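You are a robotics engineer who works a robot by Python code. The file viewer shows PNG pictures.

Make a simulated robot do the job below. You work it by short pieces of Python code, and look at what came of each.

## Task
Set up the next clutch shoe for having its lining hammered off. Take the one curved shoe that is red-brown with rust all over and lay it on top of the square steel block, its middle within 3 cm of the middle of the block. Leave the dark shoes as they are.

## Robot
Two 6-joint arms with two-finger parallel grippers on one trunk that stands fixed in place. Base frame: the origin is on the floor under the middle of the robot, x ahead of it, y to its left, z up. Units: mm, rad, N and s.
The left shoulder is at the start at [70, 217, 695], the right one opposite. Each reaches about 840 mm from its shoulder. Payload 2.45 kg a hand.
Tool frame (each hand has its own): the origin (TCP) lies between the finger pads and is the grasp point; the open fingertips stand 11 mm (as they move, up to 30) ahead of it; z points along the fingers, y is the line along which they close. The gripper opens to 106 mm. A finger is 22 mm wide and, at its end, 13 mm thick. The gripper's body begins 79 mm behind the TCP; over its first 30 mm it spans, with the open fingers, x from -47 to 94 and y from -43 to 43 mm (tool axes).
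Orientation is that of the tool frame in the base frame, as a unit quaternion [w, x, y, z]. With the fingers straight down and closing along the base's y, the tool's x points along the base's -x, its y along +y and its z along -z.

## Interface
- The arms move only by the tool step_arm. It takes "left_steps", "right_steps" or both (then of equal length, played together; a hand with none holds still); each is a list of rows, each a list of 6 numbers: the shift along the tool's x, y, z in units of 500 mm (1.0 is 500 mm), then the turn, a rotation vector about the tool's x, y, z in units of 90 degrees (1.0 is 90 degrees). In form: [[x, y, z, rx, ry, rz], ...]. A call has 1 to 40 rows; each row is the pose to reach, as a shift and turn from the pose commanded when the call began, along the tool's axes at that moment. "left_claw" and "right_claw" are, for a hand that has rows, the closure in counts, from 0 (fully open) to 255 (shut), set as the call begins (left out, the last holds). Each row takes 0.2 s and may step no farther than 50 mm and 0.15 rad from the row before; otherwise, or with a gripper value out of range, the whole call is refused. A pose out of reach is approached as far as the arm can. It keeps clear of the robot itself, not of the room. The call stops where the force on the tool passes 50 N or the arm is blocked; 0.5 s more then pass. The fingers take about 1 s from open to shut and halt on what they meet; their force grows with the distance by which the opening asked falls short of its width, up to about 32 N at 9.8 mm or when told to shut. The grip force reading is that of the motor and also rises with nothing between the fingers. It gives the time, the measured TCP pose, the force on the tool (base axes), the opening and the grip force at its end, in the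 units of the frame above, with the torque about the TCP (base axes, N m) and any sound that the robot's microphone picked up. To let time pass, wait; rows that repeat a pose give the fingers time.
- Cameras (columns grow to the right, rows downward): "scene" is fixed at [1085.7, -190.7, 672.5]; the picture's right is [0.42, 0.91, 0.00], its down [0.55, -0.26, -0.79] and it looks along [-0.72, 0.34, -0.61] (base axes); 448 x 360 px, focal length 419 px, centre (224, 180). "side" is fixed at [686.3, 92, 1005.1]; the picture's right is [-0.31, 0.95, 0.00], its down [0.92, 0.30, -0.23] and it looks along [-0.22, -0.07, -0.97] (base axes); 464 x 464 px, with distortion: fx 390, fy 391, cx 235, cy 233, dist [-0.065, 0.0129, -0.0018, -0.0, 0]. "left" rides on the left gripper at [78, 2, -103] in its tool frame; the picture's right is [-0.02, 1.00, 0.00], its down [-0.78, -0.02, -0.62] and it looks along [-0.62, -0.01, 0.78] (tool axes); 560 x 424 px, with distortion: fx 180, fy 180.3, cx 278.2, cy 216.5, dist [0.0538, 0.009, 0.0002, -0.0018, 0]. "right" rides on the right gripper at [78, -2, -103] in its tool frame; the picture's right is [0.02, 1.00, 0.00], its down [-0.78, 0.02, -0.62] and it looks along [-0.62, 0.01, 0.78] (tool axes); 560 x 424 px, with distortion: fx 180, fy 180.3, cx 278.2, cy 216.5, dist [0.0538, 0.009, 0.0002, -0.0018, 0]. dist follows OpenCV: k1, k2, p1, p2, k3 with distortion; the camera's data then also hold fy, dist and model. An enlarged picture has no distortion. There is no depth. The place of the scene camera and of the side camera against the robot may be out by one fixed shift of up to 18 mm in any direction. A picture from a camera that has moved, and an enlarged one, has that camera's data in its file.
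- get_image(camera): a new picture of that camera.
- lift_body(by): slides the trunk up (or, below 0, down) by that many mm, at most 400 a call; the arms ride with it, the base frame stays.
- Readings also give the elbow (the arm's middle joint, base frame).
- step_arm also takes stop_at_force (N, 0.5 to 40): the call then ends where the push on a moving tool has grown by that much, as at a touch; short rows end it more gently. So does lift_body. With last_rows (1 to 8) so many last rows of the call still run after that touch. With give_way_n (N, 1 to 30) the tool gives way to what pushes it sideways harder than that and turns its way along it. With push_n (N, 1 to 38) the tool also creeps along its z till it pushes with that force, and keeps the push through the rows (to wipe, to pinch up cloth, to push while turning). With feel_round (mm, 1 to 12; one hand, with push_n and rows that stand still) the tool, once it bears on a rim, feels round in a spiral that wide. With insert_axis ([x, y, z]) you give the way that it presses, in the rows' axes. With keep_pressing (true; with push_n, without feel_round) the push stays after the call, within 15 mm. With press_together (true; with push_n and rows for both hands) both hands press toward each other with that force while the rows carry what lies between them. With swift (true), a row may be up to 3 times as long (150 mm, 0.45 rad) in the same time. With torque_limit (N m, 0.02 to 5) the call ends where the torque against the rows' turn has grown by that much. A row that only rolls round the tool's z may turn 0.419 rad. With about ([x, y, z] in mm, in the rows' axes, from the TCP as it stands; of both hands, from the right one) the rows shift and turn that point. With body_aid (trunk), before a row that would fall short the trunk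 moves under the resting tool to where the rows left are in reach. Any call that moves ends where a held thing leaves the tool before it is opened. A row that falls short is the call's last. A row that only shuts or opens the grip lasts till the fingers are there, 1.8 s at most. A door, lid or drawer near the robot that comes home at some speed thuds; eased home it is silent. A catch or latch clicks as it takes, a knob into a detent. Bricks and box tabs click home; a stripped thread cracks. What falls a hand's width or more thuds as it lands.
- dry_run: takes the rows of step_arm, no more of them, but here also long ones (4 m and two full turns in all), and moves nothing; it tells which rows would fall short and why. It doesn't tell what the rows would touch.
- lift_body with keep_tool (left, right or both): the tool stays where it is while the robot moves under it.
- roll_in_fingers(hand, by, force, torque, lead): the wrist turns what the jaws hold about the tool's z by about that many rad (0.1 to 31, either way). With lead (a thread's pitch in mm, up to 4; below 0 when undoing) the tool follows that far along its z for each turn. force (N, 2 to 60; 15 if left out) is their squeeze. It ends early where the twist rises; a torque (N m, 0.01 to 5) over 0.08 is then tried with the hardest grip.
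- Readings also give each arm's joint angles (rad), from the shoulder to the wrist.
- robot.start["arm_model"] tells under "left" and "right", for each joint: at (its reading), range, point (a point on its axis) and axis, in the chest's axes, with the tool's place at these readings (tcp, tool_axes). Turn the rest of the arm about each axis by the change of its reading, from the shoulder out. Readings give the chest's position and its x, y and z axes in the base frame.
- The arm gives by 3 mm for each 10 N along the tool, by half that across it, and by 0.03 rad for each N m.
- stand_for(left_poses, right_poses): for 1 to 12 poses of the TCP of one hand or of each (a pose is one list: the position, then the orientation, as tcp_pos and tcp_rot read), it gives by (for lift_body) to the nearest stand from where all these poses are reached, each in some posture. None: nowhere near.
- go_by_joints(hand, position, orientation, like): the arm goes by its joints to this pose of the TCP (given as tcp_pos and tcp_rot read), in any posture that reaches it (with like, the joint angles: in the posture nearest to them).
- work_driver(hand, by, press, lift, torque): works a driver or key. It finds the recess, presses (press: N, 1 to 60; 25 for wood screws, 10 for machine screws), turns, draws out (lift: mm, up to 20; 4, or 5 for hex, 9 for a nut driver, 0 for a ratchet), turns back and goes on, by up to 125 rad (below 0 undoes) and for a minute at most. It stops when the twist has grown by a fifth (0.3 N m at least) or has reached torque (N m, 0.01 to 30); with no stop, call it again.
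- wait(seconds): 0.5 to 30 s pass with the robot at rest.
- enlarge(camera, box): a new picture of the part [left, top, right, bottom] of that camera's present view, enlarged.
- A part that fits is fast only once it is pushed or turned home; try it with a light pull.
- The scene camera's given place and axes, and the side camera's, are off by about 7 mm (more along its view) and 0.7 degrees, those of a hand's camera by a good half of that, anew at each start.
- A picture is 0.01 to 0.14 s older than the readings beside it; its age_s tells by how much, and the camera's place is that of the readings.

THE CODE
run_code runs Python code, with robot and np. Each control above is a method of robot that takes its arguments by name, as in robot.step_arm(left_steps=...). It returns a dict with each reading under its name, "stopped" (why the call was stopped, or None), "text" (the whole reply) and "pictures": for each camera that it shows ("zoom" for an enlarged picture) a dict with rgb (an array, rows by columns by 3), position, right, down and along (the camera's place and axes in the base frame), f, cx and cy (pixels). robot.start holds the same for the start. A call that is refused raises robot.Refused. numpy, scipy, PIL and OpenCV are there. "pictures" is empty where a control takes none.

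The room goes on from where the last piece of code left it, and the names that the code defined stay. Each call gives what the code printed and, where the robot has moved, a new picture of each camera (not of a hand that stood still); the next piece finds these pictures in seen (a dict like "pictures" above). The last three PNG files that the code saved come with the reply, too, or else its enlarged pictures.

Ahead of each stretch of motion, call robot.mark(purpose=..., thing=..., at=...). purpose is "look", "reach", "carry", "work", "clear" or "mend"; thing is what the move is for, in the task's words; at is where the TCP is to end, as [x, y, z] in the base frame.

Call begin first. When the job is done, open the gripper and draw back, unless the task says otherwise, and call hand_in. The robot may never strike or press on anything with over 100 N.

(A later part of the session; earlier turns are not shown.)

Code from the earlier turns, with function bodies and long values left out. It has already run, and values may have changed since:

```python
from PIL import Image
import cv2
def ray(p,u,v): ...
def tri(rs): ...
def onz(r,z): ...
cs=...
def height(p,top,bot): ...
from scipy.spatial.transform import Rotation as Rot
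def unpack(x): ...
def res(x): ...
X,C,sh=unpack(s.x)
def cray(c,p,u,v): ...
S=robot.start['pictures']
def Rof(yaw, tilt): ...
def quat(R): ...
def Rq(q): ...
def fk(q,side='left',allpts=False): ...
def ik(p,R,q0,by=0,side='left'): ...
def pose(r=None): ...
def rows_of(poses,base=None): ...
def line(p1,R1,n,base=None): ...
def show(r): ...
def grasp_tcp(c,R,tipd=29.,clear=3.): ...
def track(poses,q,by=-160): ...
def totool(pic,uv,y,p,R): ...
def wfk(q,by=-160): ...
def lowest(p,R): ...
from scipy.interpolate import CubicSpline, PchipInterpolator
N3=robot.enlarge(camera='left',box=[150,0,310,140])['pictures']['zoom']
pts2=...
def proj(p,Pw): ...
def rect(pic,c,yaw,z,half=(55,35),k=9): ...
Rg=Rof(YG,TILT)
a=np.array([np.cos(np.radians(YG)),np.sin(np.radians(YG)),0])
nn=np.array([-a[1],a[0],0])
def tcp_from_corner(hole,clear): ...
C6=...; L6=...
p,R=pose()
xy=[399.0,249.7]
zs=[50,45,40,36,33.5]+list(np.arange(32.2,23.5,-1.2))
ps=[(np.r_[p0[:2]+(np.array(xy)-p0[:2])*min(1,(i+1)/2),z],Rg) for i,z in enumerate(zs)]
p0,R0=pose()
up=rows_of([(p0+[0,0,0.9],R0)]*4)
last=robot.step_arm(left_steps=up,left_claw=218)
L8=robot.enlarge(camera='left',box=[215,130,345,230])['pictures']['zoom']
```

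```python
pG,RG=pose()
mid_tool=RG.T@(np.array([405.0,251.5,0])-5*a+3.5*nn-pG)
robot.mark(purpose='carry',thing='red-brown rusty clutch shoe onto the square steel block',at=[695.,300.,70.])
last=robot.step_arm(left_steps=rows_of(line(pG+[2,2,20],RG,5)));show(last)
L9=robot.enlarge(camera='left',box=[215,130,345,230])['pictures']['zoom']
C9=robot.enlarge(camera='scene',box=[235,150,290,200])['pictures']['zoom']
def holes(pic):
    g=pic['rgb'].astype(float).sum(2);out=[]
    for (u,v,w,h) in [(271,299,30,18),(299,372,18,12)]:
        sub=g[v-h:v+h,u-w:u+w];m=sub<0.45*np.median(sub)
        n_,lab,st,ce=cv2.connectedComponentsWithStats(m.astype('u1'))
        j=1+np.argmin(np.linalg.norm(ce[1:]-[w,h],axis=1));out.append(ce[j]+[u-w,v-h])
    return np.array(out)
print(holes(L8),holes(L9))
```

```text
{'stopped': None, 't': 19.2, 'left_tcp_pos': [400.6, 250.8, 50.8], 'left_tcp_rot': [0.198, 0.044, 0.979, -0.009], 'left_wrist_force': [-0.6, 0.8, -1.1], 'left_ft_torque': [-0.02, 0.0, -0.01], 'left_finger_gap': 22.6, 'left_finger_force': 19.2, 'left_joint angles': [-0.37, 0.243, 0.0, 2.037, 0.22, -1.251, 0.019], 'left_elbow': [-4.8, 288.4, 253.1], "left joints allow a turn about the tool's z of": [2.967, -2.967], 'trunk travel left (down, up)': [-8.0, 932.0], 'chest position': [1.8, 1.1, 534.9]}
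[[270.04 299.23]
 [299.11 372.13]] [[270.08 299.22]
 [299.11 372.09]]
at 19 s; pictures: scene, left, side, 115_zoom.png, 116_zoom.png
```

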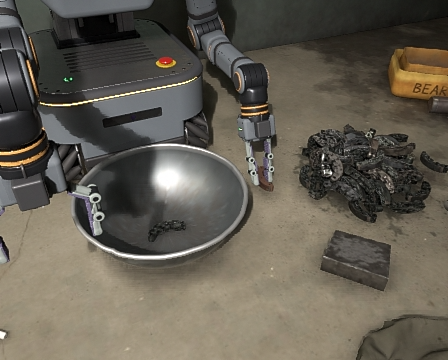

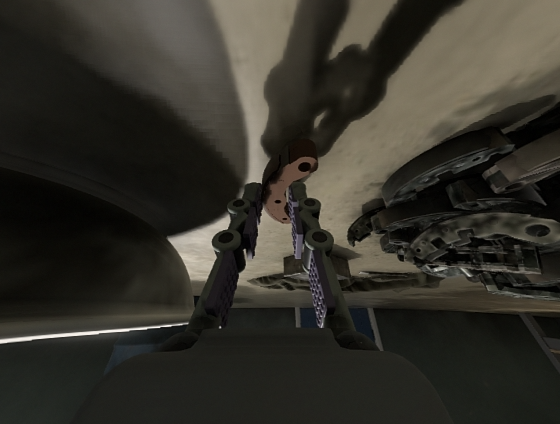

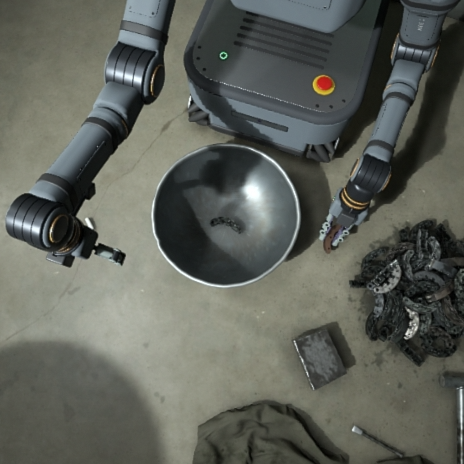

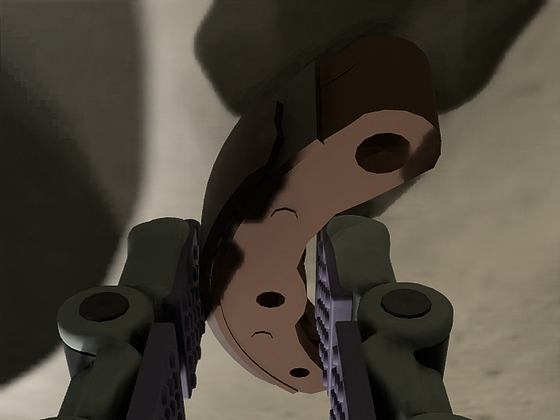

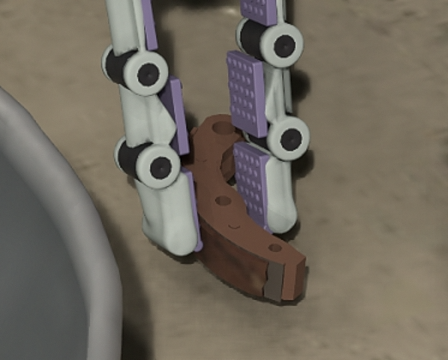

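```python
Rp=Rot.from_euler('z',14,degrees=True).as_matrix()@RG
pp=np.array([697.,307.,38.5])-Rp@mid_tool;print(pp)
p0,R0=pose()
W=np.array([p0,p0+[35,8,32],[540,270,104],pp+[-50,-10,33],pp+[0,0,15]])
yaws=np.array([0,1.5,8,13,14.])
u=np.r_[0,np.cumsum(np.linalg.norm(np.diff(W,axis=0),axis=1))]
sp=PchipInterpolator(u,W);sy=PchipInterpolator(u,yaws)
n=18;ps=[]
for i in range(1,n+1):
    t=i/n;s=t*t*(3-2*t)*u[-1]
    ps.append((sp(s),Rot.from_euler('z',float(sy(s)),degrees=True).as_matrix()@RG))
track(ps+[(pp-[0,0,3],Rp)],np.array(last['left_joint angles']))
d=robot.dry_run(left_steps=rows_of(ps+[(pp-[0,0,4],Rp)]))['text'];print(d)
if d.startswith('every row'):
    robot.mark(purpose='carry',thing='red-brown rusty clutch shoe onto the square steel block',at=[float(v) for v in pp])
    last=robot.step_arm(left_steps=rows_of(ps));show(last)
    L10=robot.enlarge(camera='left',box=[215,130,345,230])['pictures']['zoom']
    C10=robot.enlarge(camera='scene',box=[305,205,405,300])['pictures']['zoom']
    S10=robot.enlarge(camera='side',box=[280,315,365,400])['pictures']['zoom']
    print(holes(L10))
```

```text
[697.68 300.86  70.4 ]
[402. 251.  53.] [-0.36  0.23  0.    2.03  0.22 -1.26  0.01] 0.0
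[408. 253.  60.] [-0.34  0.24  0.    2.03  0.22 -1.28  0.02] 0.0
[417. 255.  69.] [-0.31  0.25  0.    2.03  0.23 -1.31  0.04] 0.0
[429. 258.  80.] [-0.26  0.26  0.    2.03  0.24 -1.35  0.05] 0.0
[446. 260.  87.] [-0.2   0.25  0.    1.99  0.24 -1.38  0.05] 0.0
[467. 263.  93.] [-0.13  0.24  0.    1.94  0.22 -1.41  0.06] 0.0
[491. 265.  99.] [-0.04  0.21  0.    1.88  0.2  -1.43  0.06] 0.0
[518. 267. 103.] [ 0.05  0.19  0.    1.79  0.17 -1.44  0.07] 0.0
[544. 271. 104.] [ 0.14  0.17  0.    1.69  0.15 -1.43  0.07] 0.0
[570. 275. 104.] [ 0.23  0.16  0.    1.58  0.13 -1.41  0.08] 0.0
[596. 280. 104.] [ 0.32  0.15  0.    1.46  0.12 -1.38  0.08] 0.0
[620. 285. 104.] [ 0.41  0.15  0.    1.33  0.1  -1.35  0.09] 0.0
[642. 290. 103.] [ 0.49  0.14  0.    1.21  0.09 -1.3   0.09] 0.0
[661. 293. 102.] [ 0.57  0.14  0.    1.08  0.09 -1.26  0.08] 0.0
[676. 297.  96.] [ 0.64  0.13  0.    0.95  0.08 -1.2   0.08] 0.0
[688. 299.  90.] [ 0.71  0.13  0.    0.82  0.07 -1.14  0.07] 0.0
[695. 300.  87.] [ 0.76  0.13  0.    0.73  0.07 -1.09  0.07] 0.0
[698. 301.  85.] [ 0.78  0.13  0.    0.69  0.07 -1.07  0.06] 0.0
[698. 301.  67.] [ 0.81  0.12  0.    0.58  0.07 -0.99  0.06] 0.0
every row is in reach
{'stopped': None, 't': 23.1, 'left_tcp_pos': [698.9, 303.1, 85.5], 'left_tcp_rot': [0.198, -0.074, 0.977, 0.015], 'left_wrist_force': [0.0, 0.5, -1.8], 'left_ft_torque': [0.01, -0.01, -0.01], 'left_finger_gap': 22.6, 'left_finger_force': 19.3, 'left_joint angles': [0.77, 0.131, 0.0, 0.719, 0.073, -1.089, 0.056], 'left_elbow': [296.1, 257.6, 344.8], "left joints allow a turn about the tool's z of": [2.967, -2.967], 'trunk travel left (down, up)': [-8.0, 932.0], 'chest position': [2.8, 0.3, 534.7]}
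[[269.94 299.28]
 [299.17 372.11]]
at 23 s; pictures: scene, left, side, 120_zoom.png, 121_zoom.png, 122_zoom.png
```

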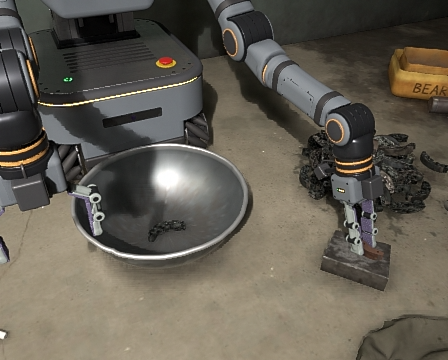

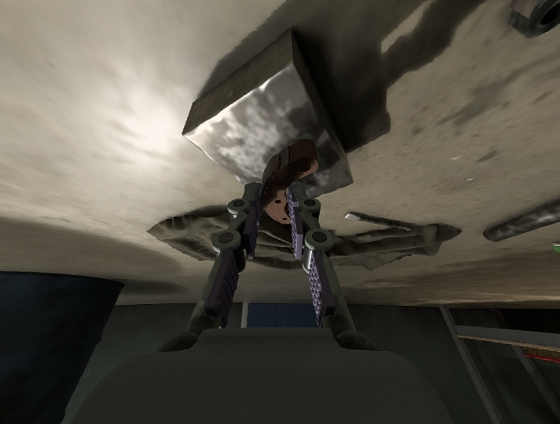

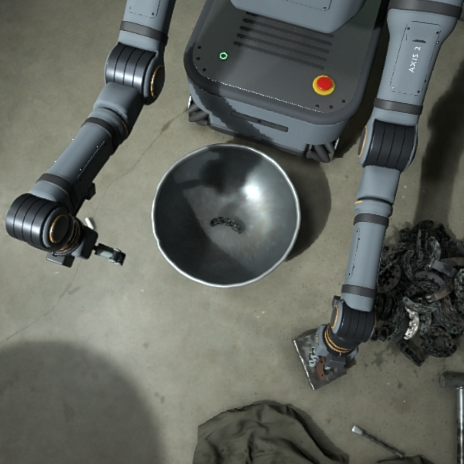

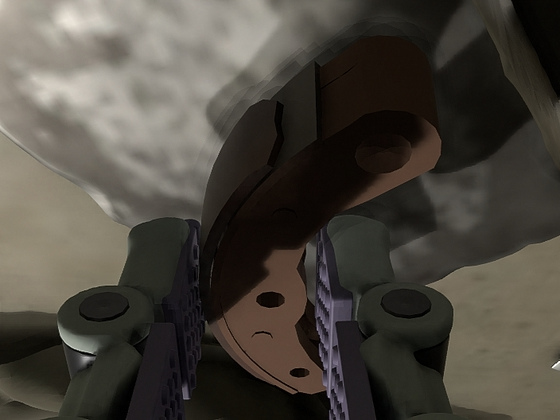

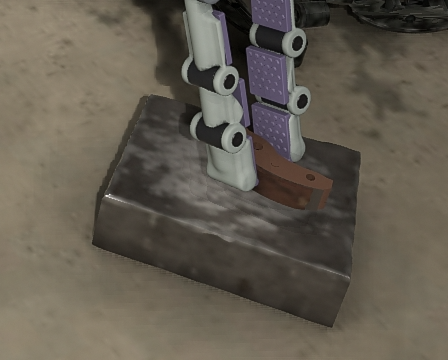

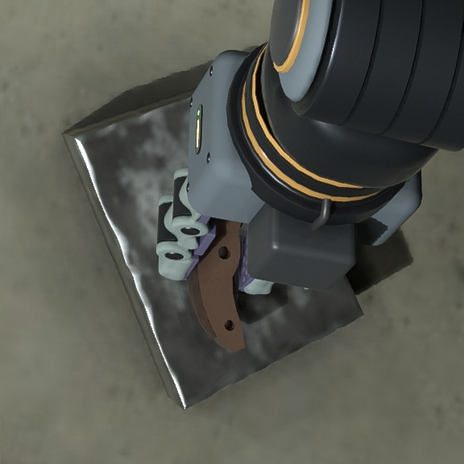

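```python
h=onz(cray('side',S10,224,253),70);sm=onz(cray('side',S10,229,325),70)
cen=np.mean([X[k] for k in 'ABCD'],0);print(h,sm,cen)
p0,R0=pose()
print('shoe middle by the grip',p0+R0@mid_tool)
zs=[81,77,74.5]+list(np.arange(73.2,65,-1.2))
xy=p0[:2]+[-1,-1]
ps=[(np.r_[xy,z],R0) for z in zs]
d=robot.dry_run(left_steps=rows_of(ps))['text'];print(d)
if d.startswith('every row') and np.linalg.norm((h-cen)[:2])<20:
    last=robot.step_arm(left_steps=rows_of(ps),stop_at_force=3);show(last)
    L11=robot.enlarge(camera='left',box=[215,130,345,230])['pictures']['zoom']
    C11=robot.enlarge(camera='scene',box=[325,220,395,280])['pictures']['zoom']
    print(holes(L11))
```

```text
[706.02 305.52  70.  ] [733.59 315.27  70.  ] [698.96 307.6   38.18]
shoe middle by the grip [698.25 309.31  53.61]
every row is in reach
{'stopped': "stopped in row 9 (left hand): the force on the tool changed by as much as was asked; the commanded pose now lies on the row's line, as far along as the tool got", 't': 25.4, 'left_tcp_pos': [697.7, 301.3, 71.9], 'left_tcp_rot': [0.198, -0.074, 0.977, 0.015], 'left_wrist_force': [0.7, -0.4, -0.4], 'left_ft_torque': [-0.03, -0.01, -0.03], 'left_finger_gap': 22.6, 'left_finger_force': 19.3, 'left_joint angles': [0.78, 0.127, 0.0, 0.656, 0.072, -1.037, 0.054], 'left_elbow': [303.0, 255.2, 347.9], "left joints allow a turn about the tool's z of": [2.967, -2.967], 'trunk travel left (down, up)': [-8.0, 932.0], 'chest position': [2.7, 0.3, 534.6]}
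[[269.91 299.26]
 [299.11 372.09]]
at 25 s; pictures: scene, left, side, 126_zoom.png, 127_zoom.png
```

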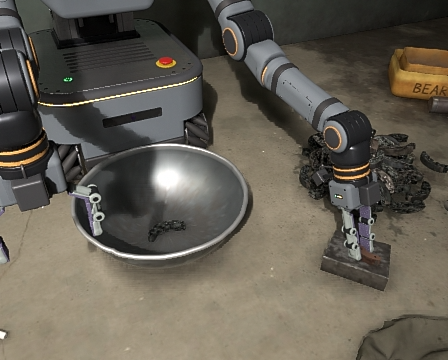

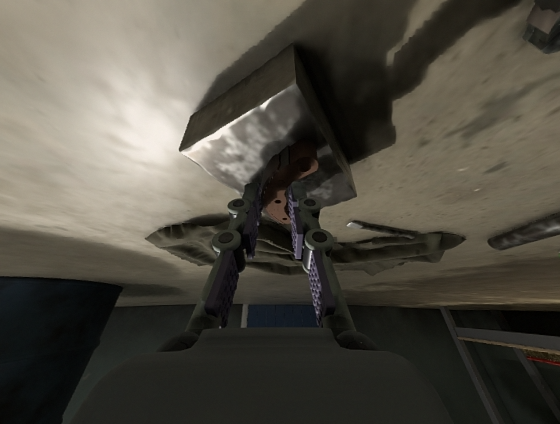

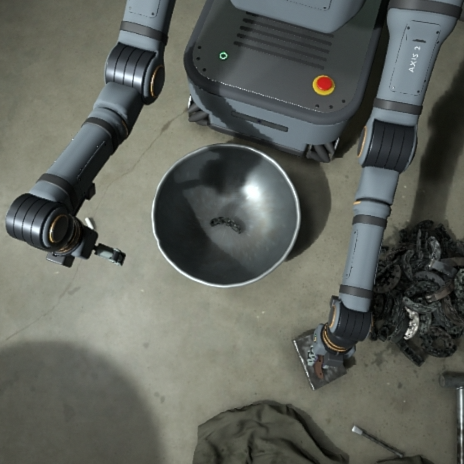

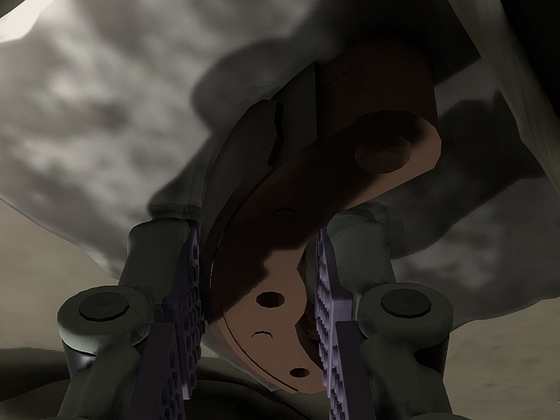

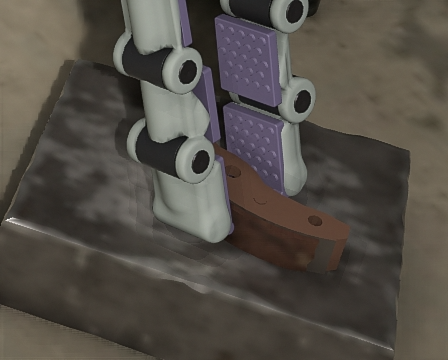

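```python
p0,R0=pose()
end=np.array([590.,285.,200.])
W=np.array([p0,p0+[-8,-1,40],p0+[-50,-8,95],end])
u=np.r_[0,np.cumsum(np.linalg.norm(np.diff(W,axis=0),axis=1))];sp=PchipInterpolator(u,W)
n=10;ps=[(sp((t*t*(3-2*t))*u[-1]),R0) for t in np.arange(1,n+1)/n]
d=robot.dry_run(left_steps=rows_of(ps))['text'];print(d)
if d.startswith('every row'):
    robot.mark(purpose='clear',thing='red-brown rusty clutch shoe on the steel block',at=[float(v) for v in end])
    last=robot.step_arm(left_steps=[[0,0,0,0,0,0]],left_claw=100);show(last)
    if last['left_finger_gap']>40:
        last=robot.step_arm(left_steps=rows_of(ps),left_claw=0);show(last);print([l for l in last['text'].split('\n') if 'heard' in l])
    S12=robot.enlarge(camera='side',box=[280,315,365,400])['pictures']['zoom']
    C12=robot.enlarge(camera='scene',box=[310,220,400,300])['pictures']['zoom']
    L12=robot.enlarge(camera='left',box=[220,60,360,200])['pictures']['zoom']
```

```text
every row is in reach
{'stopped': None, 't': 26.1, 'left_tcp_pos': [697.7, 301.1, 71.5], 'left_tcp_rot': [0.198, -0.074, 0.977, 0.015], 'left_wrist_force': [0.5, -0.1, 0.7], 'left_mean force': [0.06, 0.23, -0.32], 'left_ft_torque': [-0.02, -0.02, 0.0], 'left_finger_gap': 64.8, 'left_finger_force': 0.0, 'left_joint angles': [0.784, 0.127, 0.0, 0.649, 0.07, -1.035, 0.054], 'left_elbow': [299.9, 252.7, 348.8], "left joints allow a turn about the tool's z of": [2.967, -2.967], 'trunk travel left (down, up)': [-8.0, 932.0], 'chest position': [2.7, 0.3, 534.7]}
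{'stopped': None, 't': 28.5, 'left_tcp_pos': [589.9, 286.2, 199.7], 'left_tcp_rot': [0.198, -0.074, 0.977, 0.015], 'left_wrist_force': [-0.1, 0.9, -0.4], 'left_ft_torque': [0.0, -0.02, -0.03], 'left_finger_gap': 106.0, 'left_finger_force': 0.1, 'left_joint angles': [0.384, 0.195, 0.0, 1.679, 0.14, -1.665, 0.154], 'left_elbow': [209.5, 274.7, 275.2], "left joints allow a turn about the tool's z of": [3.142, -2.793], 'trunk travel left (down, up)': [-8.0, 932.0], 'chest position': [2.4, 0.2, 534.7]}
[]
at 29 s; pictures: scene, left, side, 132_zoom.png, 133_zoom.png, 134_zoom.png
```

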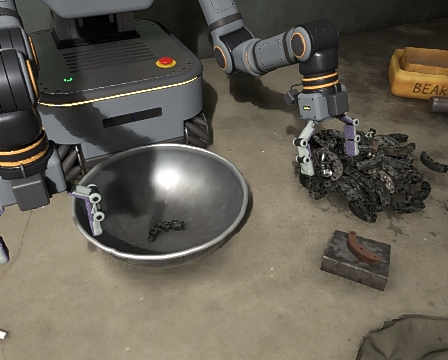

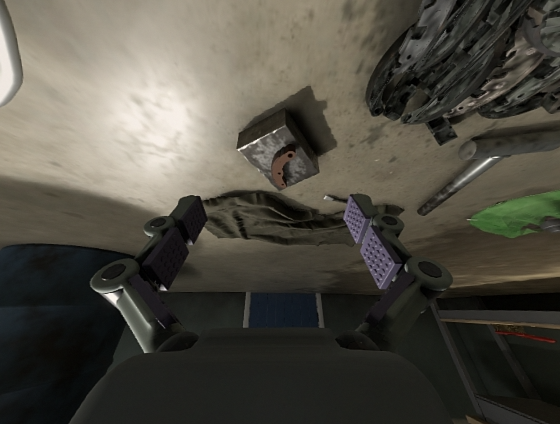

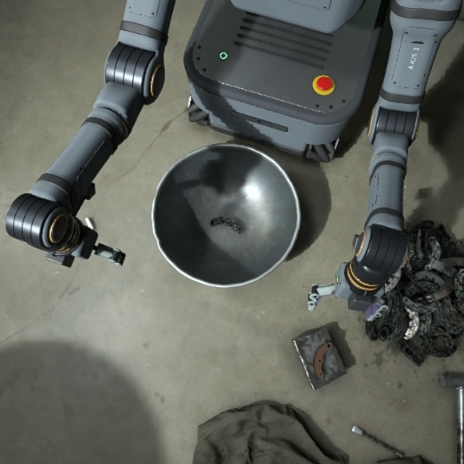

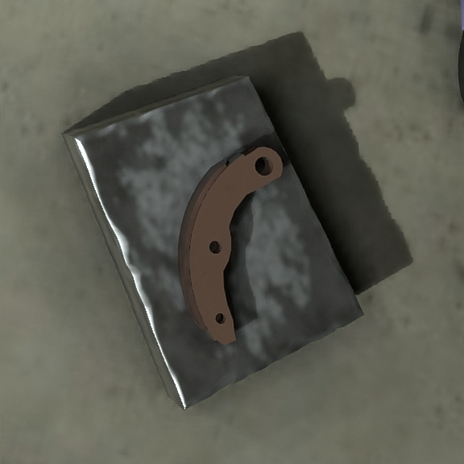

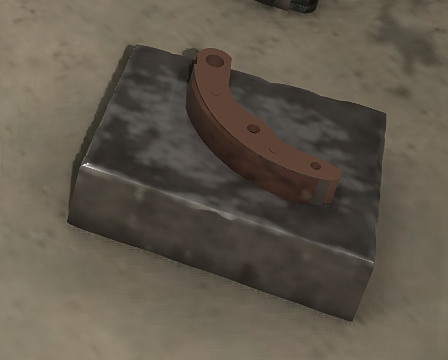

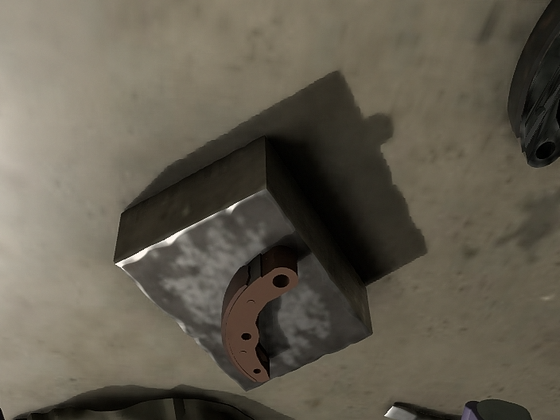

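```python
rgb=S12['rgb'].astype(int)
m=((rgb[...,0]-rgb[...,1])>14).astype('u1');m=cv2.morphologyEx(m,cv2.MORPH_CLOSE,np.ones((5,5),'u1'))
n_,lab,st,ce=cv2.connectedComponentsWithStats(m);j=1+np.argmax(st[1:,4])
c=onz(cray('side',S12,*ce[j]),54);bc=np.mean([onz(cray('side',S12,*cs[k][0]),40) for k in 'ABCD'],0)
print(st[j],c,bc,'offset mm',np.linalg.norm((c-bc)[:2]))
now=robot.get_image(camera='scene')['pictures']['scene']['rgb']
A_=S['scene']['rgb'][100:300,60:448];B_=now[100:300,60:448]
Image.fromarray(np.vstack([A_,B_])).resize((1164,1200),Image.LANCZOS).save('cmp.png')
```

```text
[ 186  148   96  196 6857] [699.78 305.78  54.  ] [698.96 307.27  40.  ] offset mm 1.708388876702192
at 29 s; pictures: cmp.png
```

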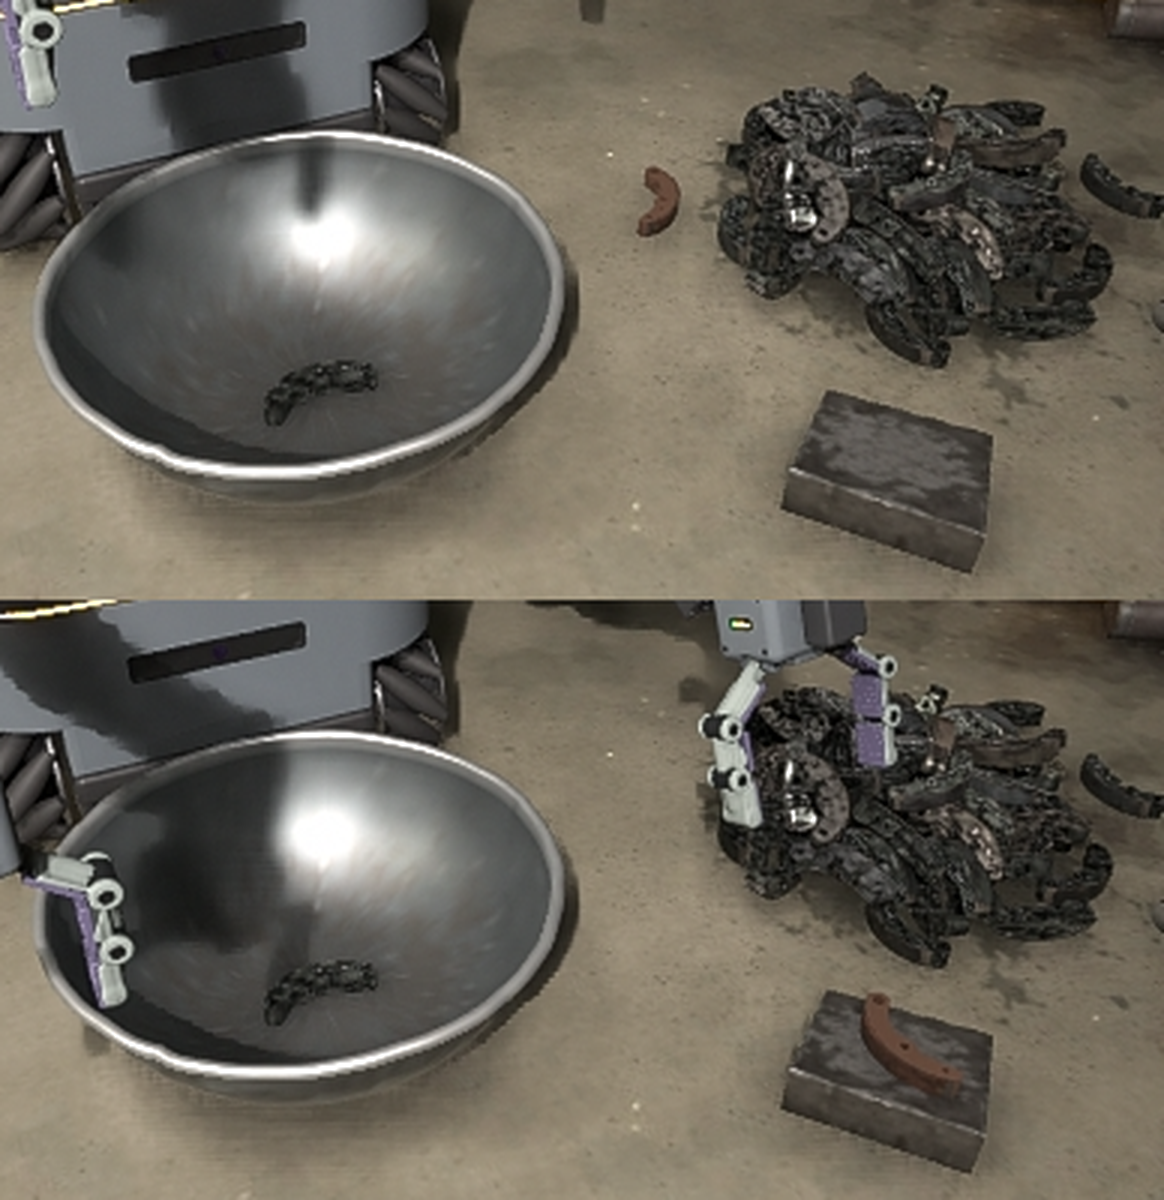

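Request:
hand_in()

```text
Handed in.
```

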